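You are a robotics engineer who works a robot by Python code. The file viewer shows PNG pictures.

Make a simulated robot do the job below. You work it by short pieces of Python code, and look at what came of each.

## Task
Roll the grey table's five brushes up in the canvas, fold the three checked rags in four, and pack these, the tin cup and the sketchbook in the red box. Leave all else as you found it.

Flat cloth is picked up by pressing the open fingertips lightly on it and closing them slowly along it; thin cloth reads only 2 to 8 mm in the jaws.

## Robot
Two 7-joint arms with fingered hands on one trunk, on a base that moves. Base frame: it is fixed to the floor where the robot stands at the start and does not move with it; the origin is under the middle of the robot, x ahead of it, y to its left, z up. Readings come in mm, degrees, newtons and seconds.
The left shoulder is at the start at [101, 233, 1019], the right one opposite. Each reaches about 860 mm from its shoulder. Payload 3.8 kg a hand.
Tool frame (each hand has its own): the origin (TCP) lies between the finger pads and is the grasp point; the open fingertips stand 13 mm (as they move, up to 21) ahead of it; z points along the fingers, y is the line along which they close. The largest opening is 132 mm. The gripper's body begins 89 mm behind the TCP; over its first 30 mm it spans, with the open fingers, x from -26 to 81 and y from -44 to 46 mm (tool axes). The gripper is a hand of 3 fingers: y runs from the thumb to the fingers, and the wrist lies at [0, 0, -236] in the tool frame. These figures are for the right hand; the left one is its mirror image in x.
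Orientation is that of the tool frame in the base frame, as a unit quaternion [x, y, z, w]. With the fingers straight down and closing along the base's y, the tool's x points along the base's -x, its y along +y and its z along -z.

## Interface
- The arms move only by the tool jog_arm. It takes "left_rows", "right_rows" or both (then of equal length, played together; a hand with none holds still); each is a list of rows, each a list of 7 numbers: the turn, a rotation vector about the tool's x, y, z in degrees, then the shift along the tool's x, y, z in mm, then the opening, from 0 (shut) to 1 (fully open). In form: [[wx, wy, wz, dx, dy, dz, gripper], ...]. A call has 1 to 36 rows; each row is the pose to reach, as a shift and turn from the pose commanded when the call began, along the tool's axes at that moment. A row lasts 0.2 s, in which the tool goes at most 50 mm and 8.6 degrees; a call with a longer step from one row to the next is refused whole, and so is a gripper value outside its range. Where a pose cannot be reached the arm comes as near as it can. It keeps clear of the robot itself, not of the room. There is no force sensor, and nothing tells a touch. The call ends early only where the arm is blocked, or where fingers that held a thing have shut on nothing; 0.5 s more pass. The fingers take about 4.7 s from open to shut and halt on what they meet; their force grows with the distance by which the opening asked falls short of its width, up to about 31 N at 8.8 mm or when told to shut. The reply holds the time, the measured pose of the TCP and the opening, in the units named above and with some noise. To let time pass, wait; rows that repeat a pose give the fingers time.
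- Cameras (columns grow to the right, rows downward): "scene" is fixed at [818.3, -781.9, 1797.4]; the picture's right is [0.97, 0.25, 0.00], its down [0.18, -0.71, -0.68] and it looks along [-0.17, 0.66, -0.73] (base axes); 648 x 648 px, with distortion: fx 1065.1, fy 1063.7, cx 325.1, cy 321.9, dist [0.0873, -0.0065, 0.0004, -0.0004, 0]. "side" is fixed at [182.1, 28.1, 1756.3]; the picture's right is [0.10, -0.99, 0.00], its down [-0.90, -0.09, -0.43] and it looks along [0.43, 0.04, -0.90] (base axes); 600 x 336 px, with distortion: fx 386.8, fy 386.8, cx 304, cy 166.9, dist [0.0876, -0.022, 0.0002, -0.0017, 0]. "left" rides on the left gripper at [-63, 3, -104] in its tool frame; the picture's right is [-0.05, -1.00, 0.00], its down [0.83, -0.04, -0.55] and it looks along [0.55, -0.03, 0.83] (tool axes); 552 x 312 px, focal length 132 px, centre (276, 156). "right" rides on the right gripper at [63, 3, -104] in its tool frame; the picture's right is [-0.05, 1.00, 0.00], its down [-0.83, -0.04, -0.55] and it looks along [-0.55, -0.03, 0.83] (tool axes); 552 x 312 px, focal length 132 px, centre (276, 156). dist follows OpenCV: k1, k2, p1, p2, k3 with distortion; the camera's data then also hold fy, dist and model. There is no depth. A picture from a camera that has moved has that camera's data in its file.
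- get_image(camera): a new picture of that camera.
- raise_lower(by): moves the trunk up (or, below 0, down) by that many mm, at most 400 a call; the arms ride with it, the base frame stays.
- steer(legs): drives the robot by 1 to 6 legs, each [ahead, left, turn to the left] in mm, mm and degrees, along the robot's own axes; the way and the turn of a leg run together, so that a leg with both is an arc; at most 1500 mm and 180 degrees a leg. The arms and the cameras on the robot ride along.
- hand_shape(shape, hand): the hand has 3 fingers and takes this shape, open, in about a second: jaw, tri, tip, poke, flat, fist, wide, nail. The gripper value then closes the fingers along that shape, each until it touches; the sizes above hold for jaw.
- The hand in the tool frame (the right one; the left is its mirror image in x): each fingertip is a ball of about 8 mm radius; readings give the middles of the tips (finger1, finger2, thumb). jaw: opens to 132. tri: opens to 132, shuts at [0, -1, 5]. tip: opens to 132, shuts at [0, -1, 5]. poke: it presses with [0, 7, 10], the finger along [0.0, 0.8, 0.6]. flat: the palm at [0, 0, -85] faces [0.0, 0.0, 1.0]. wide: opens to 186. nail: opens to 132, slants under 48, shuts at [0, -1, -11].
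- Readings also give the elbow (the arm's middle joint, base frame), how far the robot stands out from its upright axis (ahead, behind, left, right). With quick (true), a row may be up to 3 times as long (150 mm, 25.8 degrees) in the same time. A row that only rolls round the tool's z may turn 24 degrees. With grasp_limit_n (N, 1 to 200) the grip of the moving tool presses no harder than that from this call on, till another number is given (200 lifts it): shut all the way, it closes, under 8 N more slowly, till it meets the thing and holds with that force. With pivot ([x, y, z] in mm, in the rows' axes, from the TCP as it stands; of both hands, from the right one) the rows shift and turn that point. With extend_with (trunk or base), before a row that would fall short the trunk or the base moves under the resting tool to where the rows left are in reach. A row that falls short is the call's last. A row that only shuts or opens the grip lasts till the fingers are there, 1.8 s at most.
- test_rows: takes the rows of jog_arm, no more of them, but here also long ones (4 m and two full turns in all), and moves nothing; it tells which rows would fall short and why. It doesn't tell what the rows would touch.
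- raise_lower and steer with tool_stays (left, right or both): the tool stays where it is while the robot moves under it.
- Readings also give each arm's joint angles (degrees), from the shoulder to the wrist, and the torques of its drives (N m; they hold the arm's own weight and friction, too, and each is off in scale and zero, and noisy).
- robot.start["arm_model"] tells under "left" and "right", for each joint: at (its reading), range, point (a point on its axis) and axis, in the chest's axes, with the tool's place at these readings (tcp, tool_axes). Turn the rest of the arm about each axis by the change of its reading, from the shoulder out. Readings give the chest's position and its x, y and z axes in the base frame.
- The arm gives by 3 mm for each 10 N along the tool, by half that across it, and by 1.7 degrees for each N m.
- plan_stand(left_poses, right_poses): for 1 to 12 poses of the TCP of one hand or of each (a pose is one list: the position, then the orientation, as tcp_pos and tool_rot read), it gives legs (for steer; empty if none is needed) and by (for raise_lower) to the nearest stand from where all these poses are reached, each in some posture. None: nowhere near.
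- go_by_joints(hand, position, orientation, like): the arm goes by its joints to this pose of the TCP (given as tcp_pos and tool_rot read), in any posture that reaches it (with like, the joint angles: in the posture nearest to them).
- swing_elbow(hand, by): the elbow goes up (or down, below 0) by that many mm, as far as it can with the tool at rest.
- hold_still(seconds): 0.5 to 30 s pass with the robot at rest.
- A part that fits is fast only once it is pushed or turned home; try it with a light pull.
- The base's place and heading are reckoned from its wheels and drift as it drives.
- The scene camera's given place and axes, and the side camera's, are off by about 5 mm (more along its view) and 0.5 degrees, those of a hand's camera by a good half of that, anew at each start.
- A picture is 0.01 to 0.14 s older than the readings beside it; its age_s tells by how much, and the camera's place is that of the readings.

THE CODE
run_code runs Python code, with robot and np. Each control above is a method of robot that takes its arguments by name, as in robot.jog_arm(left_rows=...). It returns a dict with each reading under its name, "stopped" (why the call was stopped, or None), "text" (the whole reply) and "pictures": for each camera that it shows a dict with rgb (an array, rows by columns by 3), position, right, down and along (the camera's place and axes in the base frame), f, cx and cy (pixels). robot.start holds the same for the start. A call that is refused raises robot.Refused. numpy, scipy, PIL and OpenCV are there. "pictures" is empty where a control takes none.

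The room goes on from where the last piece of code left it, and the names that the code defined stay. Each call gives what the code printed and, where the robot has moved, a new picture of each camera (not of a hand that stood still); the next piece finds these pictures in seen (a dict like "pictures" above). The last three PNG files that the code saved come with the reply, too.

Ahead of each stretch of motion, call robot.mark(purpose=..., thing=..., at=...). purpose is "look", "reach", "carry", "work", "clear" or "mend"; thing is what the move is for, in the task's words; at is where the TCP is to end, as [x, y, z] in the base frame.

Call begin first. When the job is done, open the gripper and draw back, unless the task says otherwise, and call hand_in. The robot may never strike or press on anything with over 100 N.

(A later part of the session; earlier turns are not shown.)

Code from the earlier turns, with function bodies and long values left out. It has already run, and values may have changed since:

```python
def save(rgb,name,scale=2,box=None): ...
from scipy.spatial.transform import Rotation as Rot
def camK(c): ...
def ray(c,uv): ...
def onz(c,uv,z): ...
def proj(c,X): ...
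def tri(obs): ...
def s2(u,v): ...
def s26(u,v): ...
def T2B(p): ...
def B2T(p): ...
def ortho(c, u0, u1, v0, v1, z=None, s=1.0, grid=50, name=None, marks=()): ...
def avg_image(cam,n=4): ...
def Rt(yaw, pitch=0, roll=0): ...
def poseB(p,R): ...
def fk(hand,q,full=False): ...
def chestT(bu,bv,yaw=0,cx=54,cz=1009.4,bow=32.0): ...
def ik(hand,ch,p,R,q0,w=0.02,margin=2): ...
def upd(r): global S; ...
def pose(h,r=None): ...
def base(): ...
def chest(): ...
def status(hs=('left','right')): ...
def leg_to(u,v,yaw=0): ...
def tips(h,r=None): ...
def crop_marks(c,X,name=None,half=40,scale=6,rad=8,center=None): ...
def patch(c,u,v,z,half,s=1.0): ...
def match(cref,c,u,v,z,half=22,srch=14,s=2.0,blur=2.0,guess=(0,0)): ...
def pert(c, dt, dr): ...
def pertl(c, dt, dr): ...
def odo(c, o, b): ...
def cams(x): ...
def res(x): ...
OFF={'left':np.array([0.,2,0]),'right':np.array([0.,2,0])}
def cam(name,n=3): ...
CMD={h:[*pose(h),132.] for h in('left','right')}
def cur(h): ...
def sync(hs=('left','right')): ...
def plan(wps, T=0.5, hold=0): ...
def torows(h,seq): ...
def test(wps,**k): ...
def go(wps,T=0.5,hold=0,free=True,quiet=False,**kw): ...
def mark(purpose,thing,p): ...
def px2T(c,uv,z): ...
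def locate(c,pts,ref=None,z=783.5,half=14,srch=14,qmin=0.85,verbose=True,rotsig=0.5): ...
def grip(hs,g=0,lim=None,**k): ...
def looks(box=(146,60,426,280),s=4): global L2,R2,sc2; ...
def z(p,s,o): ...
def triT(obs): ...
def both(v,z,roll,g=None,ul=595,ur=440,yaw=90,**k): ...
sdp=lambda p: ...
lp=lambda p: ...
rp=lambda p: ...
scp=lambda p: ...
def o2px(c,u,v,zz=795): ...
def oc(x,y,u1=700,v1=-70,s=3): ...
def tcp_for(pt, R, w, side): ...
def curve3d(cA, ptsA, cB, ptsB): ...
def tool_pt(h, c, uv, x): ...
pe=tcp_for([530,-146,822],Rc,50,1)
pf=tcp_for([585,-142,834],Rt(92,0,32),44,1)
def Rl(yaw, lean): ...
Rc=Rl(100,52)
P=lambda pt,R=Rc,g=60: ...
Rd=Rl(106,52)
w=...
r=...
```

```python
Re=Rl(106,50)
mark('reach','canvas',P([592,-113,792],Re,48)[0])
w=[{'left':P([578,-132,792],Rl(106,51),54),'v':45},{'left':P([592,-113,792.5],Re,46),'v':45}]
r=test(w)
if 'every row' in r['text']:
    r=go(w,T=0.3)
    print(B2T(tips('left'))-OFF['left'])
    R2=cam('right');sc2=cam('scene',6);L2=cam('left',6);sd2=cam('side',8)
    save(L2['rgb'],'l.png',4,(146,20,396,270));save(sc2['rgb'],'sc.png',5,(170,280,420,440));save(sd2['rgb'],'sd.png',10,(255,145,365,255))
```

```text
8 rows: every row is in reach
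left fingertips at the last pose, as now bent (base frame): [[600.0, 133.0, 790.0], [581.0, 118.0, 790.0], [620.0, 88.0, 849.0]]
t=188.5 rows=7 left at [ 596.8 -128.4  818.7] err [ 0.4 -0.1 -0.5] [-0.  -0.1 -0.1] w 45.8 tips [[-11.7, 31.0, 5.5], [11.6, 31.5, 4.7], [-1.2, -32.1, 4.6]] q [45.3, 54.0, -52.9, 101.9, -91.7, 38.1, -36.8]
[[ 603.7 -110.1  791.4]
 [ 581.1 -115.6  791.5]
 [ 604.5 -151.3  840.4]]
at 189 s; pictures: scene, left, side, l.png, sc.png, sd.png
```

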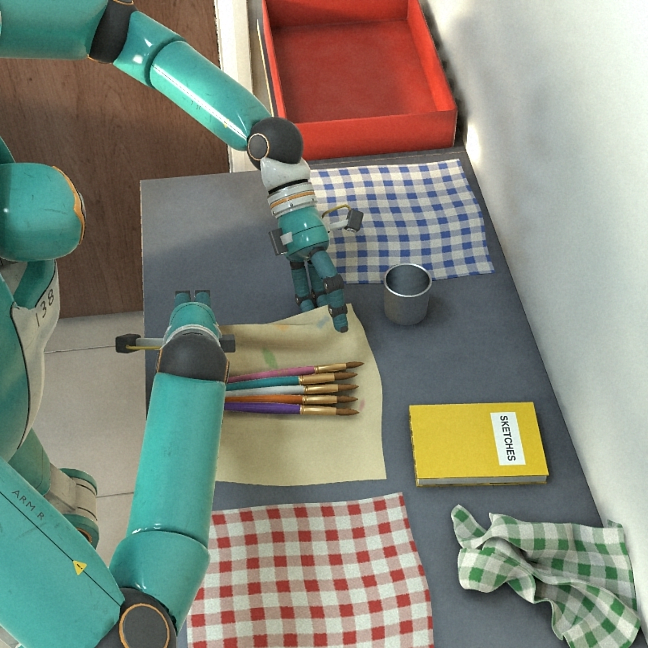

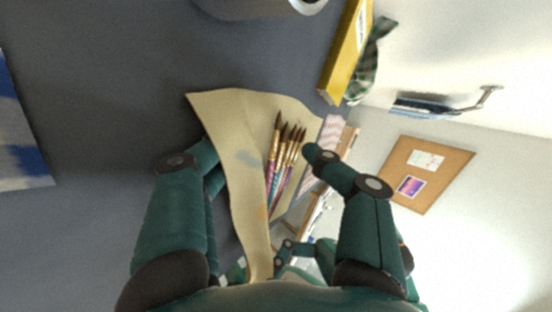

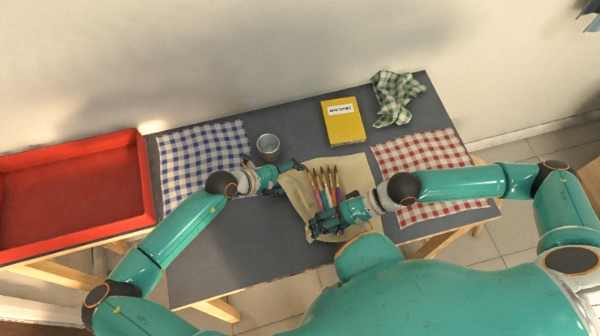

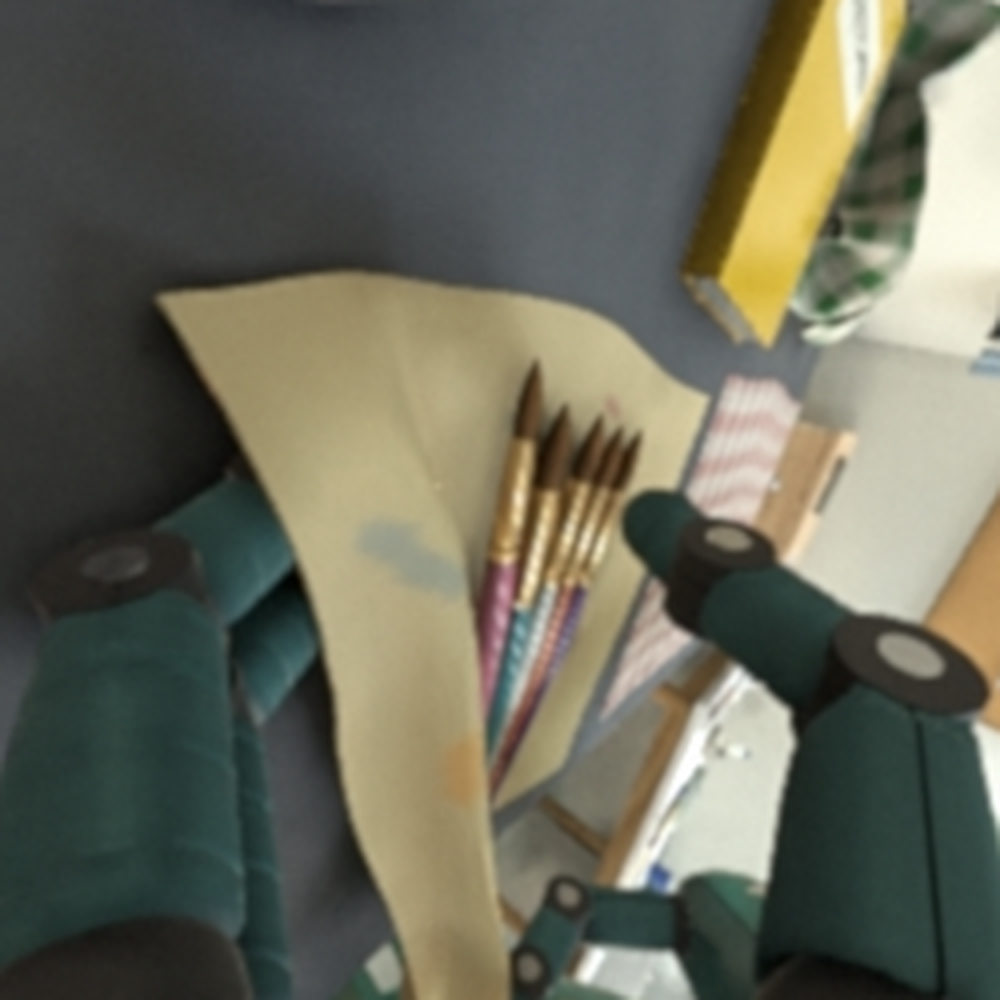

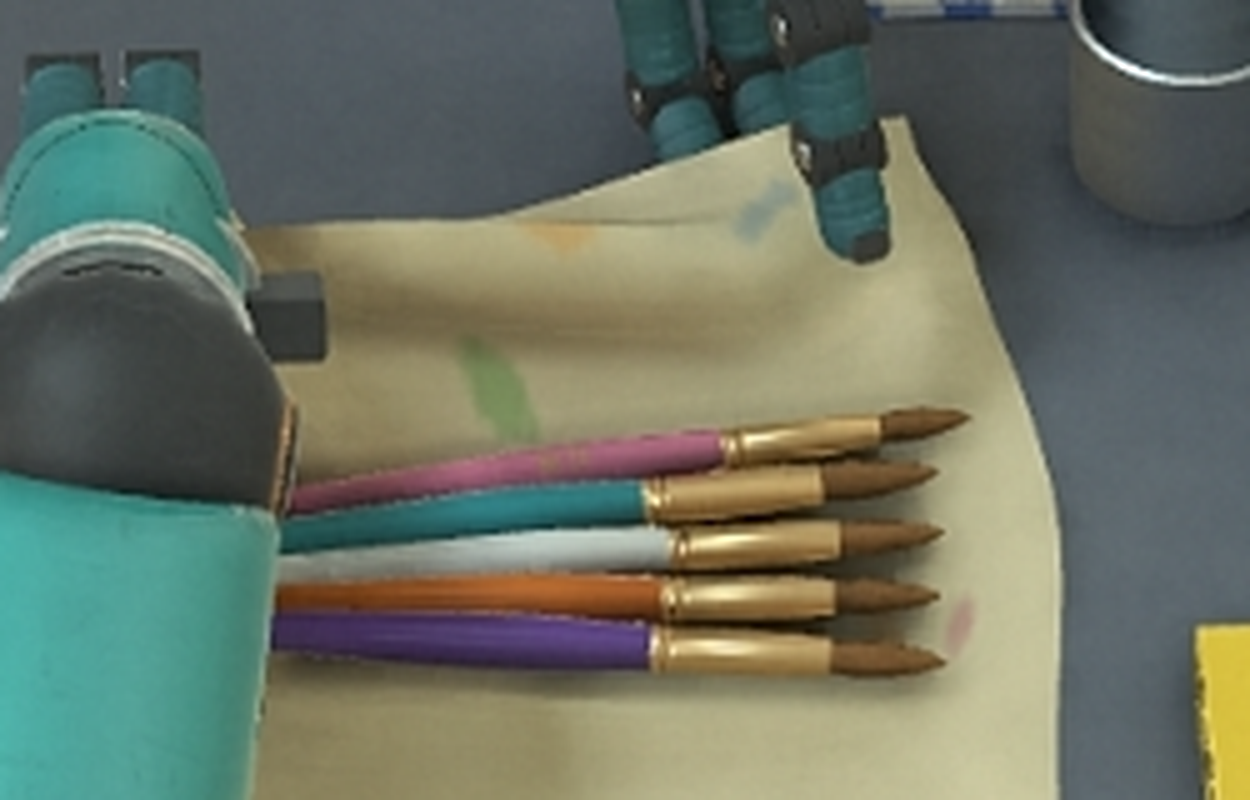

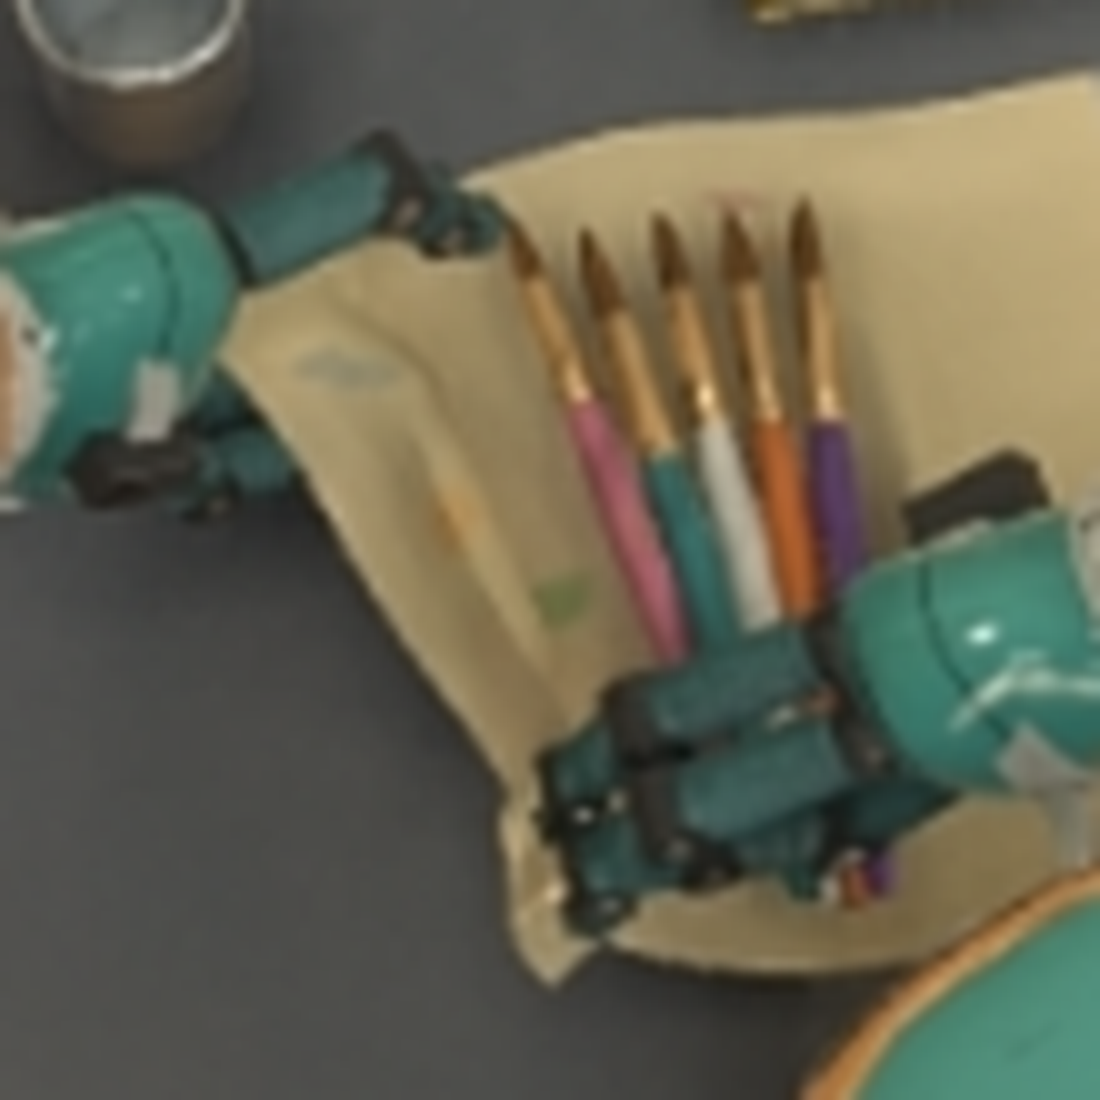

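```python
Rf=Rl(100,32)
mark('work','canvas',P([595,-112,809],Rf,14)[0])
w=[{'left':P([595,-112,809],Rf,14)}]
r=go(w,T=0.2)
r=grip('left',0,10)
R2=cam('right');sc2=cam('scene',6);L2=cam('left',6);sd2=cam('side',8)
save(L2['rgb'],'l.png',4,(146,20,396,270));save(sc2['rgb'],'sc.png',5,(170,270,420,430));save(sd2['rgb'],'sd.png',10,(255,145,365,255))
```

```text
t=190.5 rows=7 left at [ 596.7 -121.2  820.9] err [ 0.   0.4 -0.1] [ 0.1 -0.3  0.2] w 16.5 tips [[-11.9, 14.8, 4.4], [11.7, 14.3, 5.6], [-0.4, -14.7, 3.3]] q [58.3, 52.4, -59.6, 101.0, -98.6, 55.4, -26.5]
t=192.2 rows=1 left at [ 596.8 -121.3  821. ] err [0.1 0.3 0. ] [-0.1 -0.2  0.1] w 0.0 tips [[-11.8, 5.6, 6.4], [12.1, 5.5, 7.6], [0.2, -5.6, 5.2]] q [58.3, 52.4, -59.6, 101.0, -98.5, 55.4, -26.6]
at 192 s; pictures: scene, left, side, l.png, sc.png, sd.png
```

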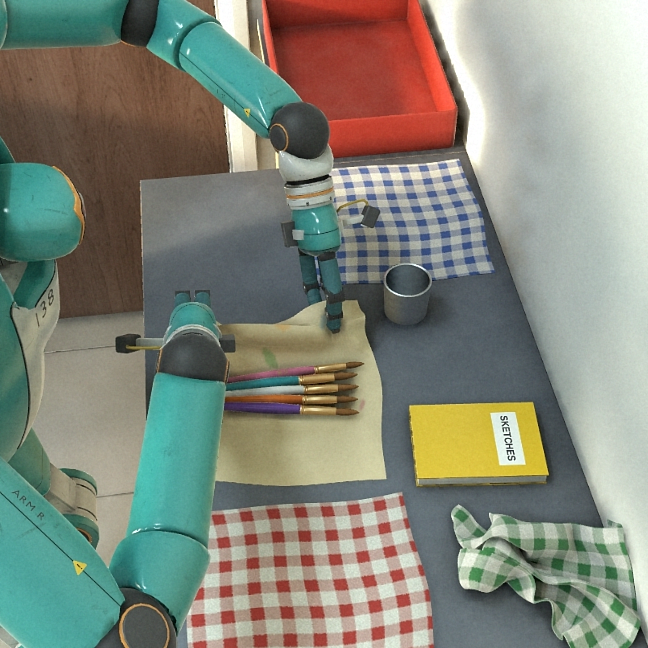

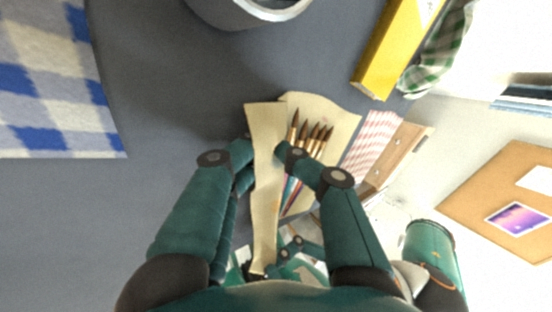

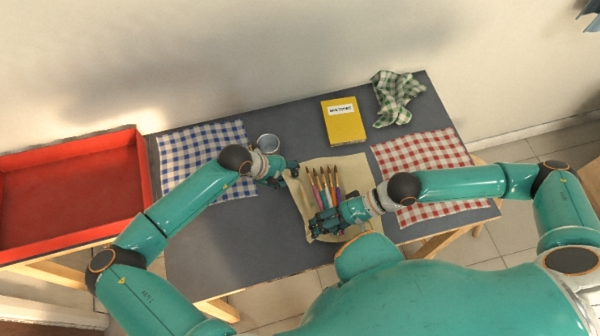

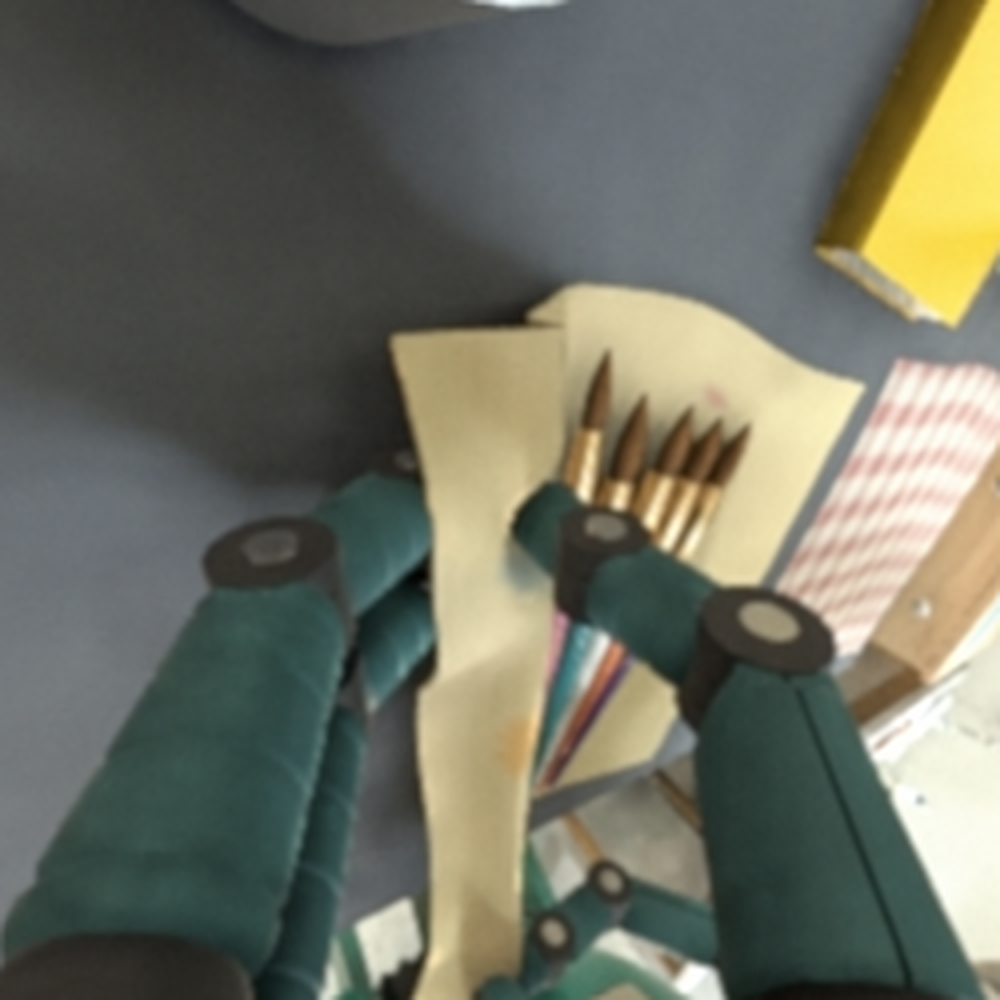

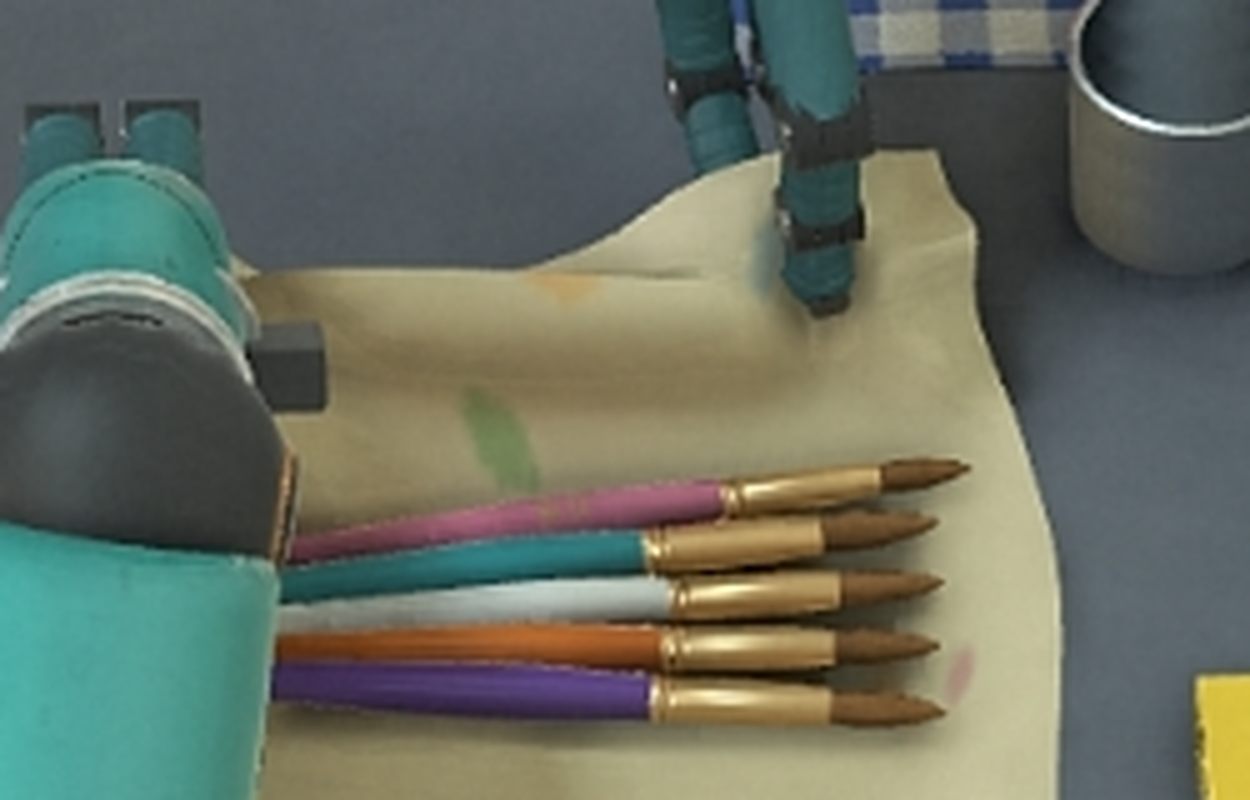

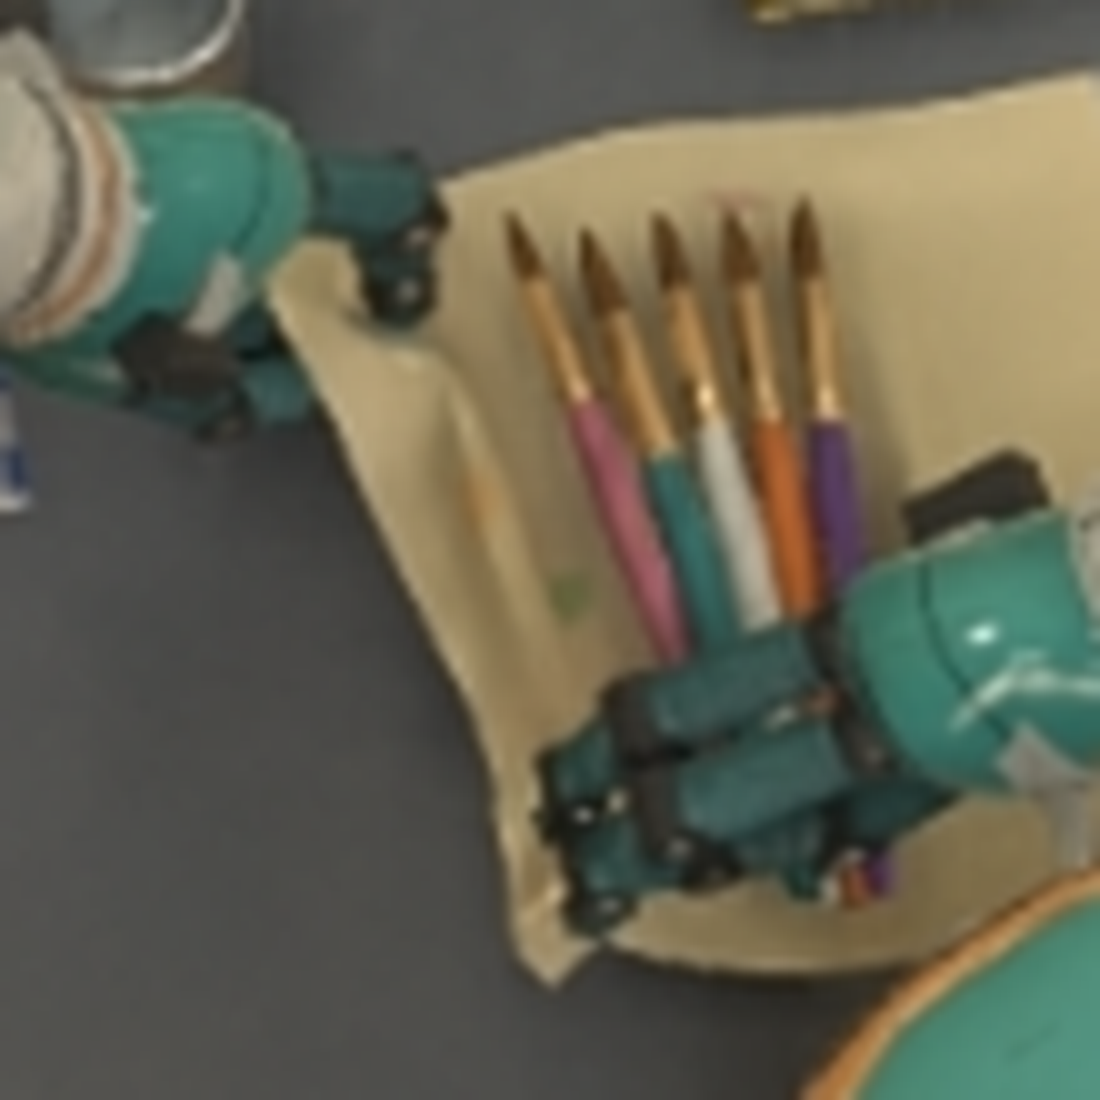

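```python
mark('work','canvas',[592,-224,816])
w=[{'left':([596,-148,849],Rl(93,17),None),'right':([422,-162,858],Rt(85,0,-52),None),'v':70},
   {'left':([594,-194,844],Rl(87,4),None),'right':([420,-194,842],Rt(84,0,-48),None),'v':70},
   {'left':([592,-223,817],Rl(84,-6),None),'right':([418,-212,819],Rt(83,0,-45),None),'v':60}]
r=test(w)
if 'every row' in r['text']:
    r=go(w,T=0.4)
    R2=cam('right');sc2=cam('scene',6);L2=cam('left',6);sd2=cam('side',8)
    save(L2['rgb'],'l.png',4,(146,20,396,270));save(sc2['rgb'],'sc.png',5,(170,320,420,480));save(sd2['rgb'],'sd.png',10,(280,145,390,255))
```

```text
12 rows: every row is in reach
left fingertips at the last pose, as now bent (base frame): [[644.0, 28.0, 815.0], [621.0, 22.0, 814.0], [636.0, 14.0, 814.0]]
right fingertips at the last pose, as now bent (base frame): [[454.0, -34.0, 822.0], [477.0, -27.0, 820.0], [468.0, -41.0, 814.0]]
t=195.0 rows=12 left at [ 591.5 -222.2  817.5] err [-0.5  0.8  0.5] [0.1 0.  0.1] w 0.0 tips [[-11.7, 4.7, 5.8], [12.4, 4.2, 7.6], [0.2, -5.6, 5.2]] q [84.7, 19.0, -77.6, 75.1, -104.3, 86.8, -21.7]
t=195.0 rows=12 right at [ 417.7 -212.   819.3] err [-0.3 -0.   0.3] [-0.2  0.   0.1] w 4.9 tips [[12.3, 6.8, 3.5], [-12.1, 6.8, 3.9], [-0.5, -6.4, 0.7]] q [45.3, 55.6, -65.6, 127.5, 66.2, -42.5, -11.5]
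at 195 s; pictures: scene, right, left, side, l.png, sc.png, sd.png
```

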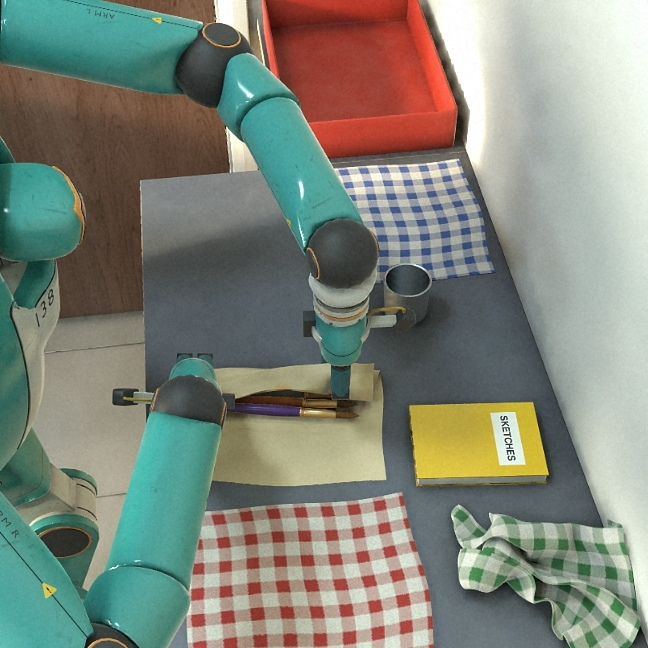

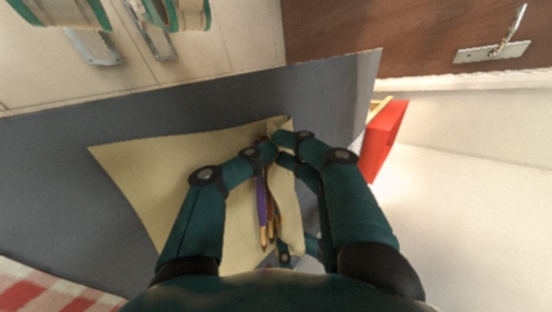

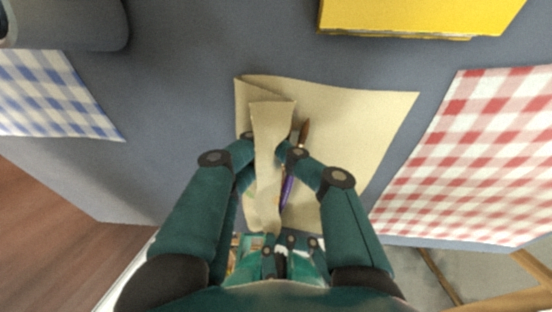

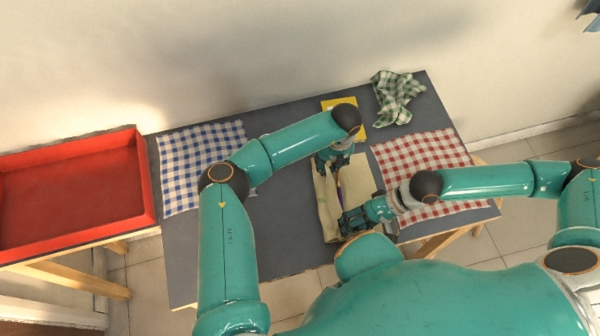

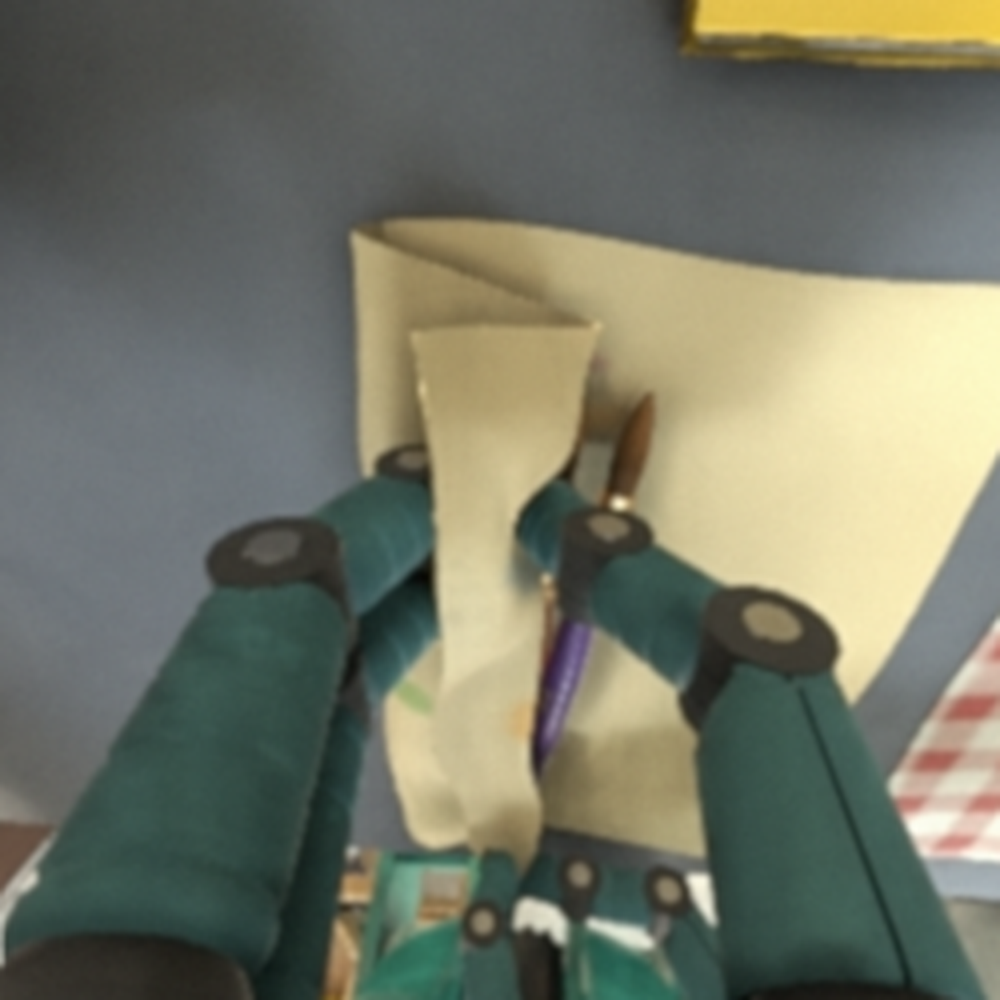

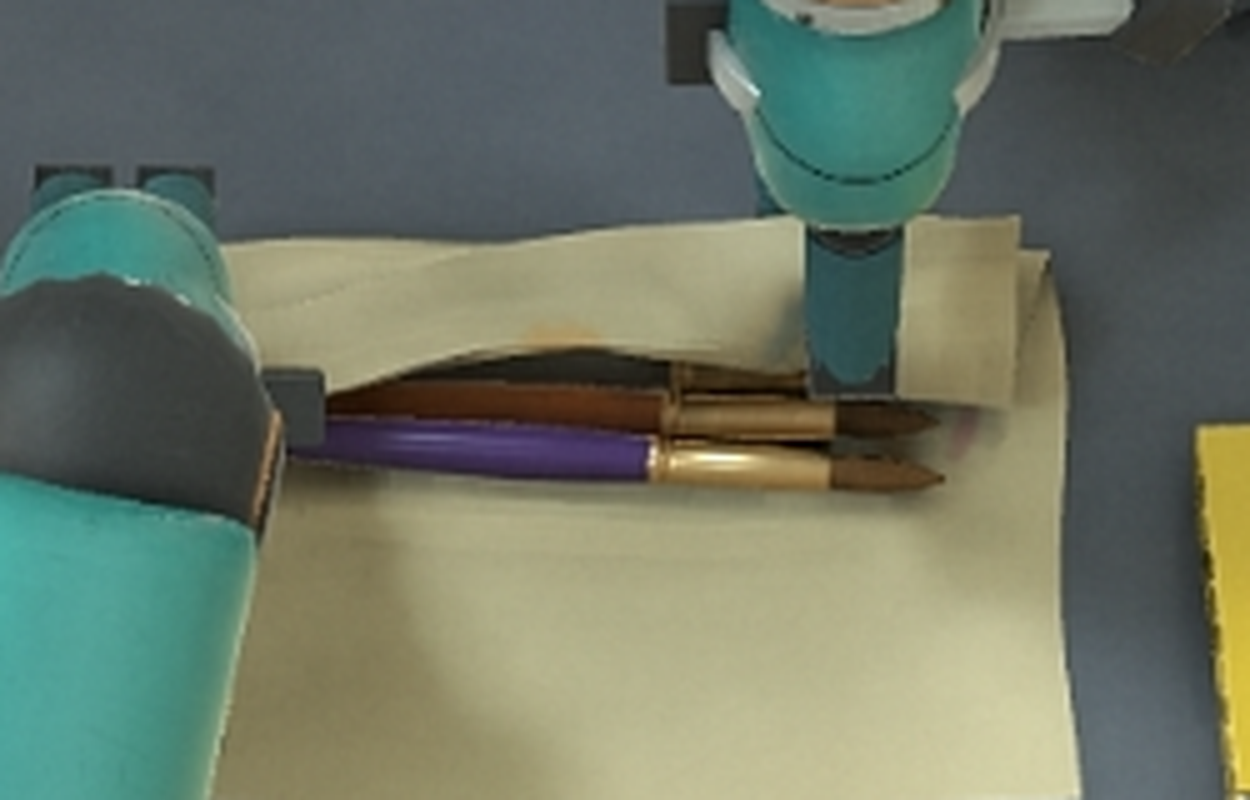

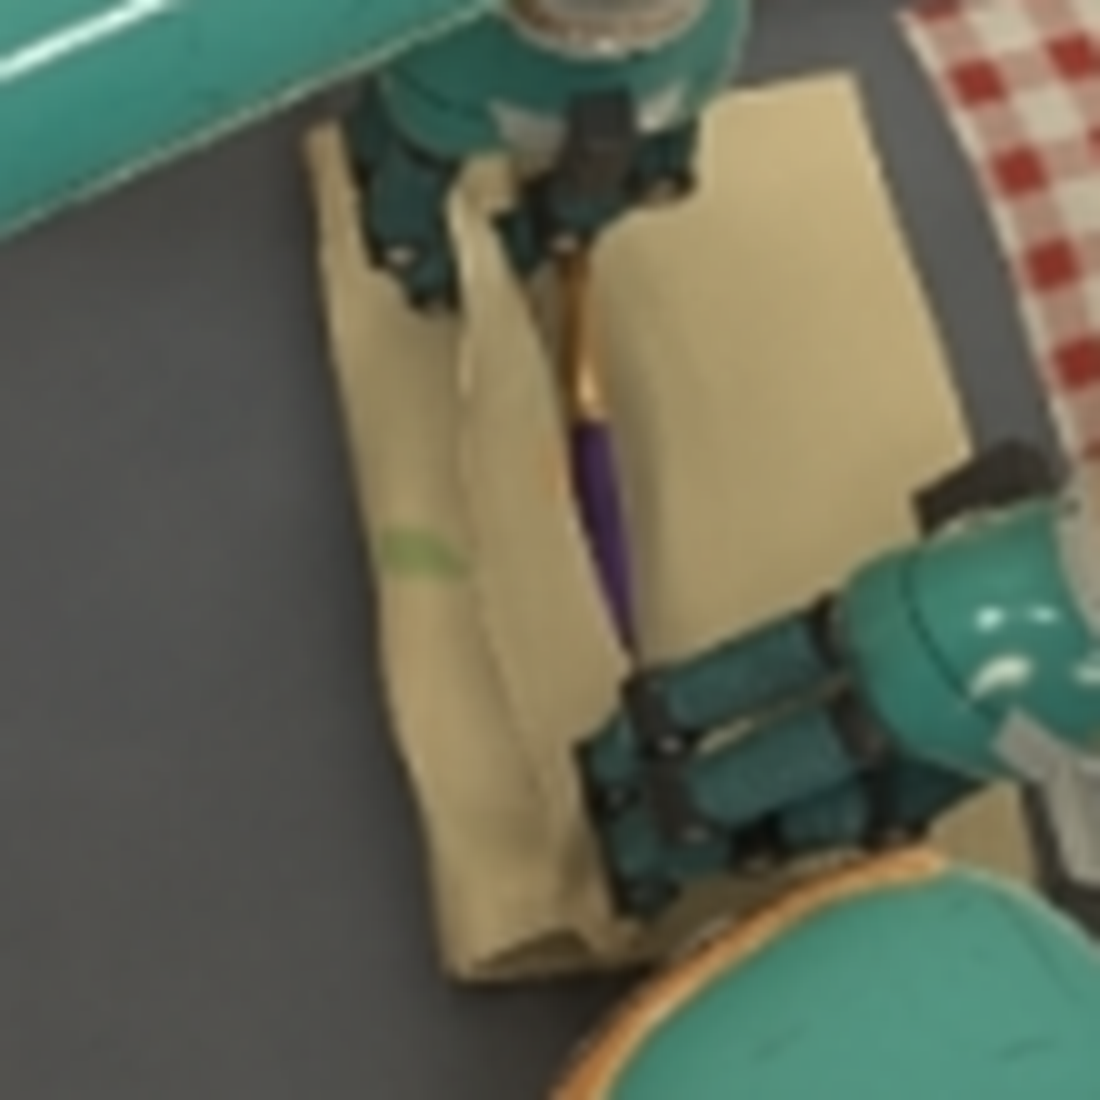

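```python
CMD['right'][2]=5;CMD['left'][2]=2
mark('work','canvas',[580,-276,814])
Rg=Rl(76,4)
w=[{'right':([418,-213,823],None,22),'left':P([592,-219,811],Rl(83,-2),22),'t':0.7},
   {'right':([418,-245,850],Rt(85,0,-45),34),'left':P([592,-232,810],Rl(80,2),40)},
   {'right':([450,-390,875],Rt(88,0,-45),50),'left':P([588,-250,808.5],Rg,46),'t':0.8}]
r=test(w)
if 'every row' in r['text']:
    r=go(w,T=0.3)
    print(B2T(tips('left'))-OFF['left'])
    R2=cam('right');sc2=cam('scene',6);L2=cam('left',6);sd2=cam('side',8)
    save(L2['rgb'],'l.png',4,(146,20,396,270));save(R2['rgb'],'r.png',4,(156,50,406,290));save(sd2['rgb'],'sd.png',10,(280,145,390,255))
```

```text
13 rows: every row is in reach
left fingertips at the last pose, as now bent (base frame): [[657.0, -32.0, 812.0], [633.0, -35.0, 811.0], [646.0, -43.0, 814.0]]
right fingertips at the last pose, as now bent (base frame): [[550.0, -188.0, 877.0], [572.0, -179.0, 877.0], [565.0, -194.0, 870.0]]
t=197.8 rows=12 left at [ 580.6 -279.4  815.3] err [-0.1 -0.  -0.3] [-0.   0.1  0. ] w 45.8 tips [[-12.1, 31.4, 5.4], [12.3, 29.9, 5.7], [-0.2, -31.7, 3.8]] q [83.3, 15.9, -74.8, 73.0, -102.9, 79.9, -30.2]
t=197.8 rows=12 right at [ 450.  -390.1  875.6] err [ 0.  -0.1  0.6] [-0.   0.1 -0.1] w 47.9 tips [[12.1, 32.1, 4.8], [-12.3, 32.2, 6.3], [-0.1, -33.7, 3.9]] q [37.4, 86.3, -51.8, 123.6, 117.7, -42.2, -65.5]
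[[ 599.8 -252.3  807.7]
 [ 575.8 -247.9  807.5]
 [ 573.1 -310.4  813.7]]
at 198 s; pictures: scene, right, left, side, l.png, r.png, sd.png
```

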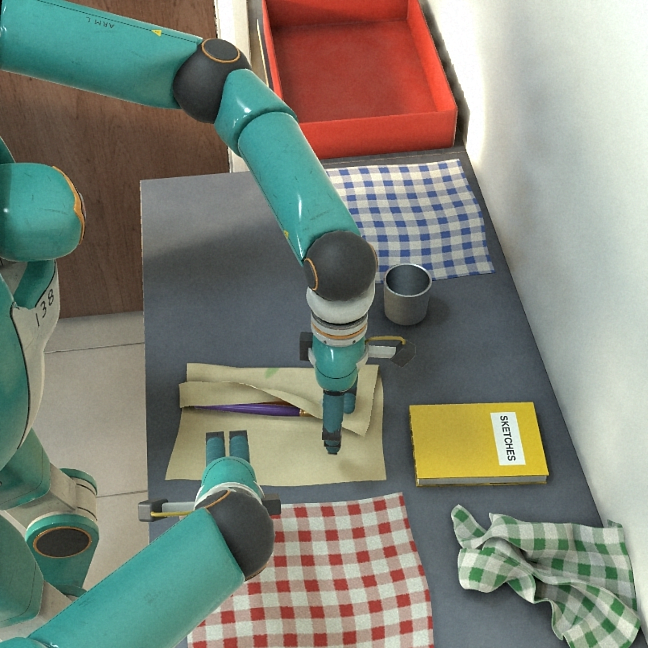

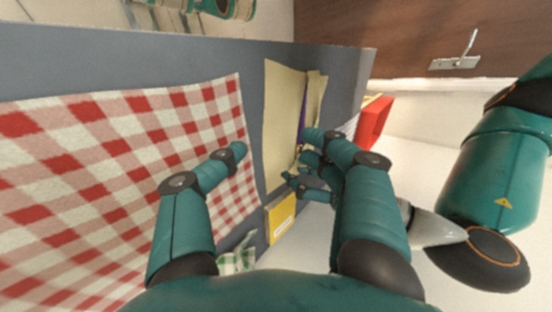

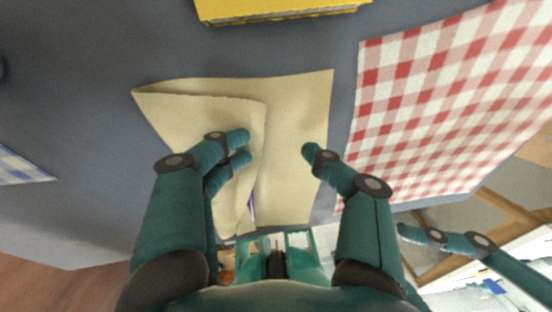

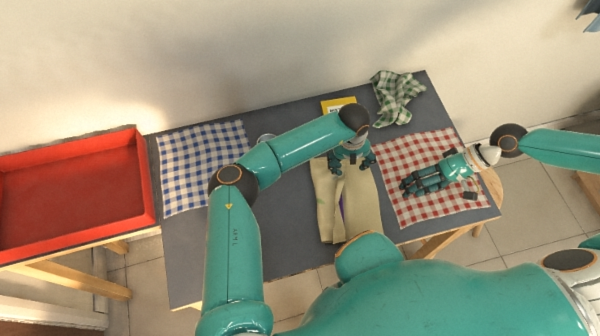

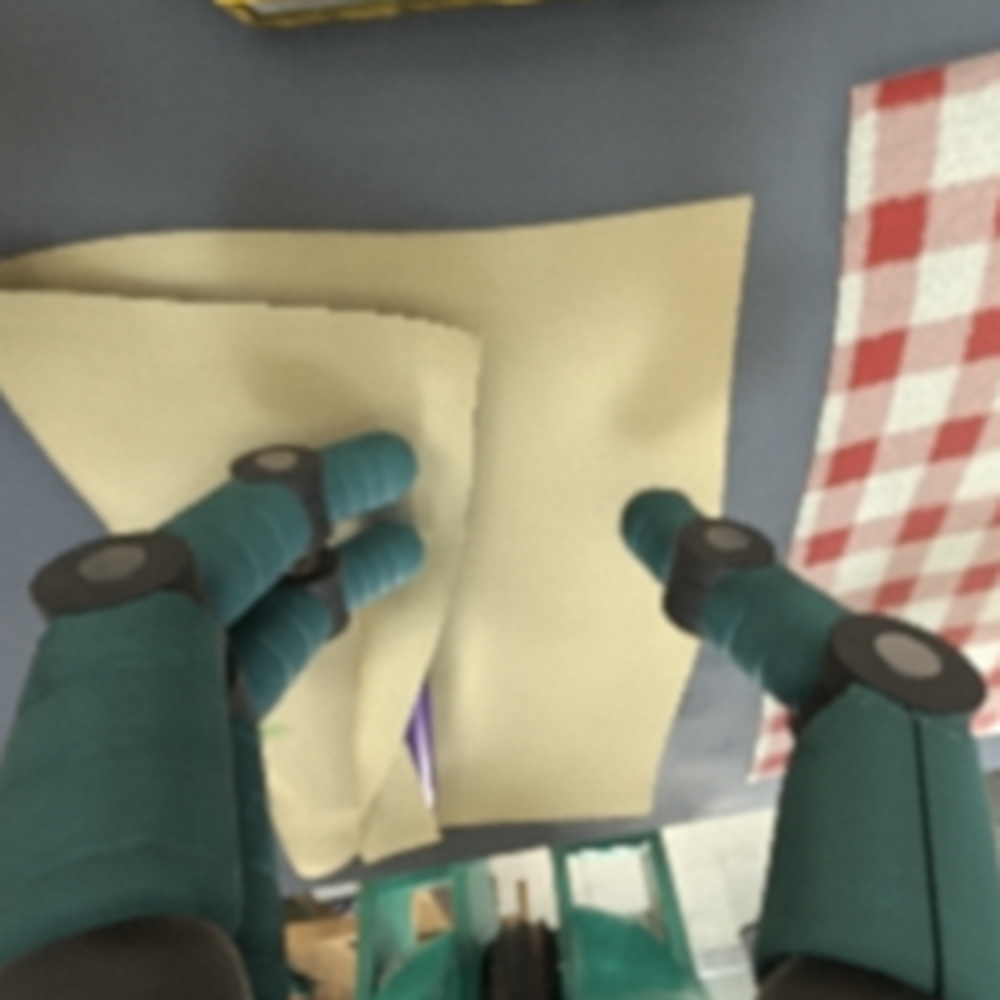

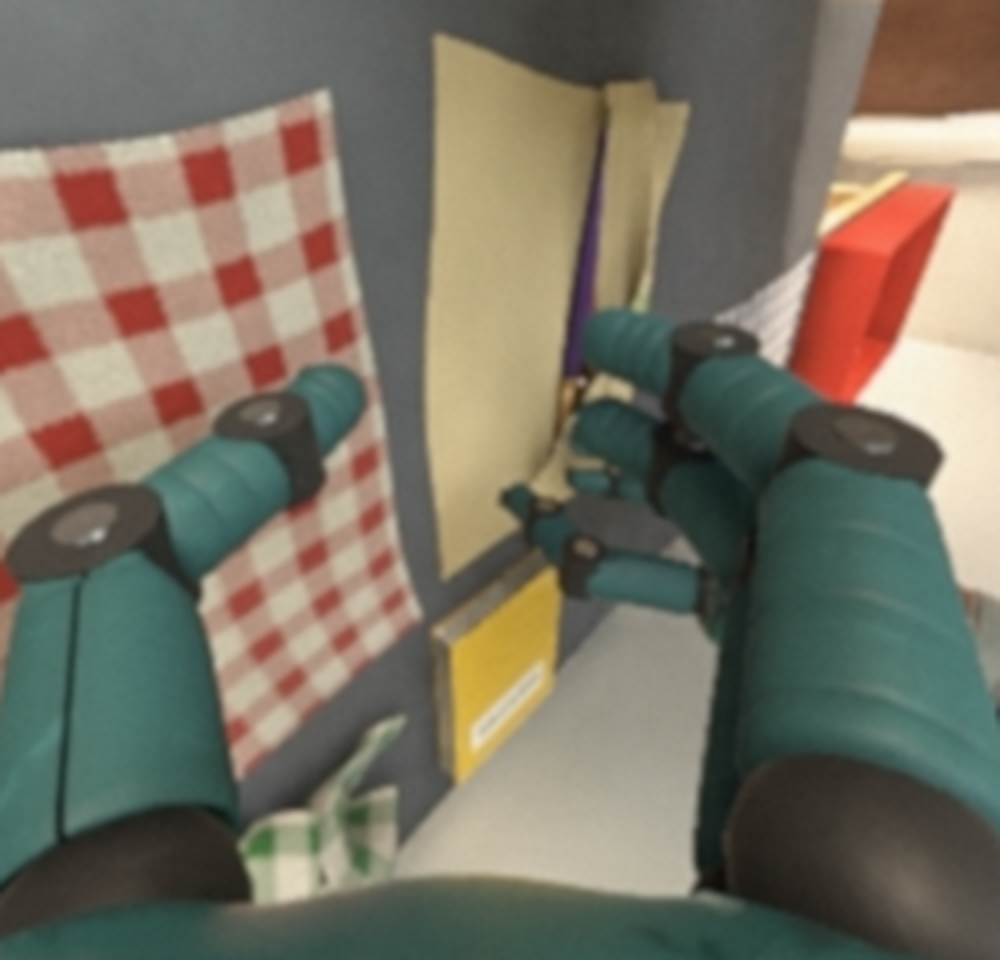

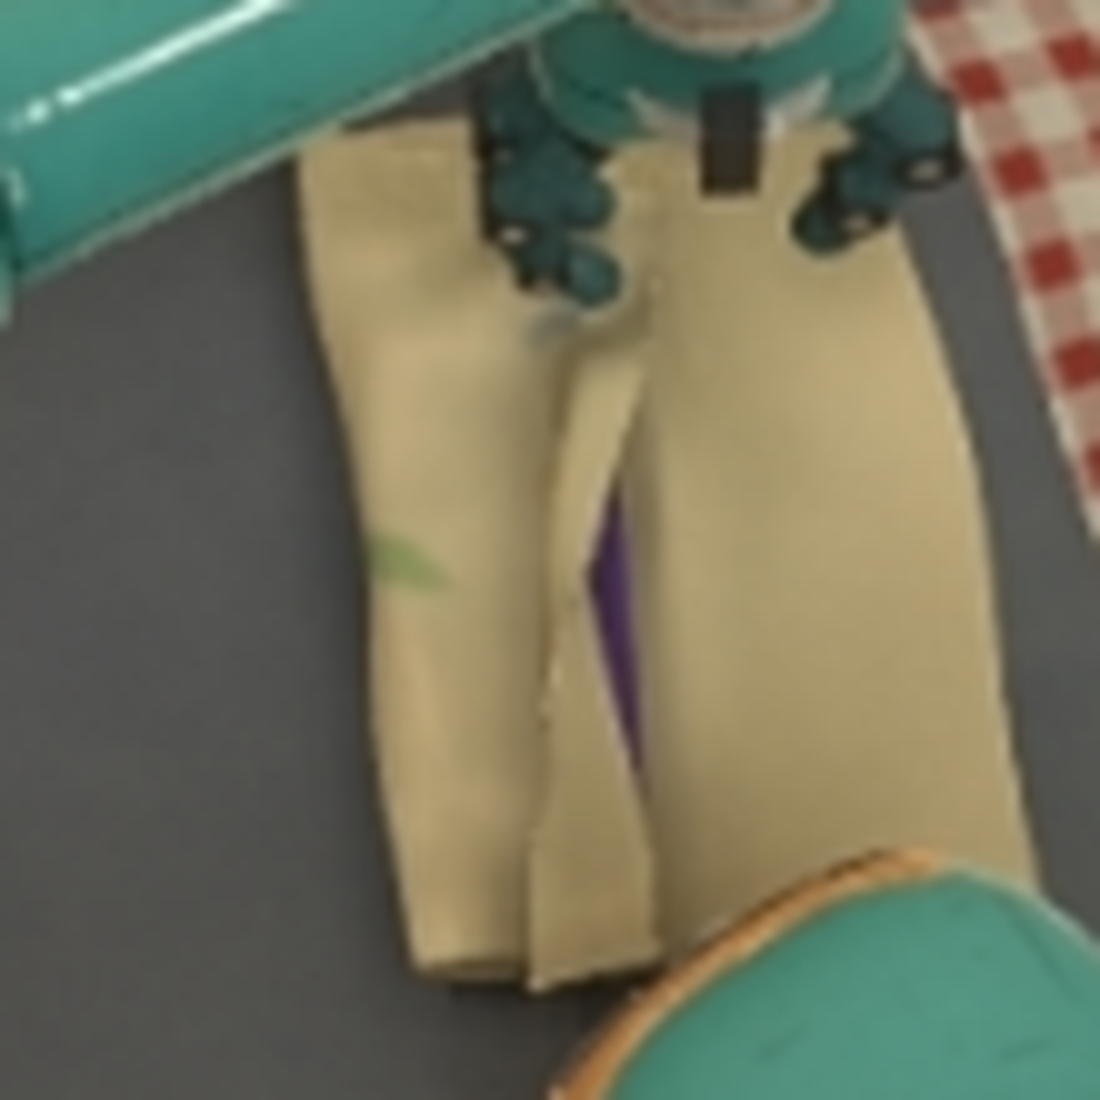

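```python
ortho(sc2,350,700,-370,-70,z=800,s=3,name='os0.png')
mark('work','canvas',P([408,-228,800],Rg,46)[0])
Rh=Rl(80,5)
w=[{'left':P([540,-243,808.5],Rh,46),'v':60},{'left':P([480,-235,806],Rh,46),'v':60},{'left':P([412,-227,801],Rh,46),'v':60}]
r=test(w)
if 'every row' in r['text']:
    r=go(w,T=0.3)
    R2=cam('right');sc2=cam('scene',6);L2=cam('left',6);sd2=cam('side',8)
    save(L2['rgb'],'l.png',4,(146,0,396,250));save(sc2['rgb'],'sc.png',5,(160,340,410,500))
```

```text
17 rows: every row is in reach
left fingertips at the last pose, as now bent (base frame): [[481.0, -49.0, 804.0], [458.0, -55.0, 804.0], [482.0, -113.0, 811.0]]
t=201.2 rows=16 left at [ 407.1 -256.4  809.2] err [0.3 0.3 0.5] [ 0.1 -0.1 -0.1] w 45.8 tips [[-12.1, 31.4, 5.4], [12.3, 29.9, 5.7], [-0.2, -31.7, 3.8]] q [76.8, 21.8, -80.5, 112.3, -113.5, 83.8, 6.4]
at 201 s; pictures: scene, left, side, os0.png, l.png, sc.png
```

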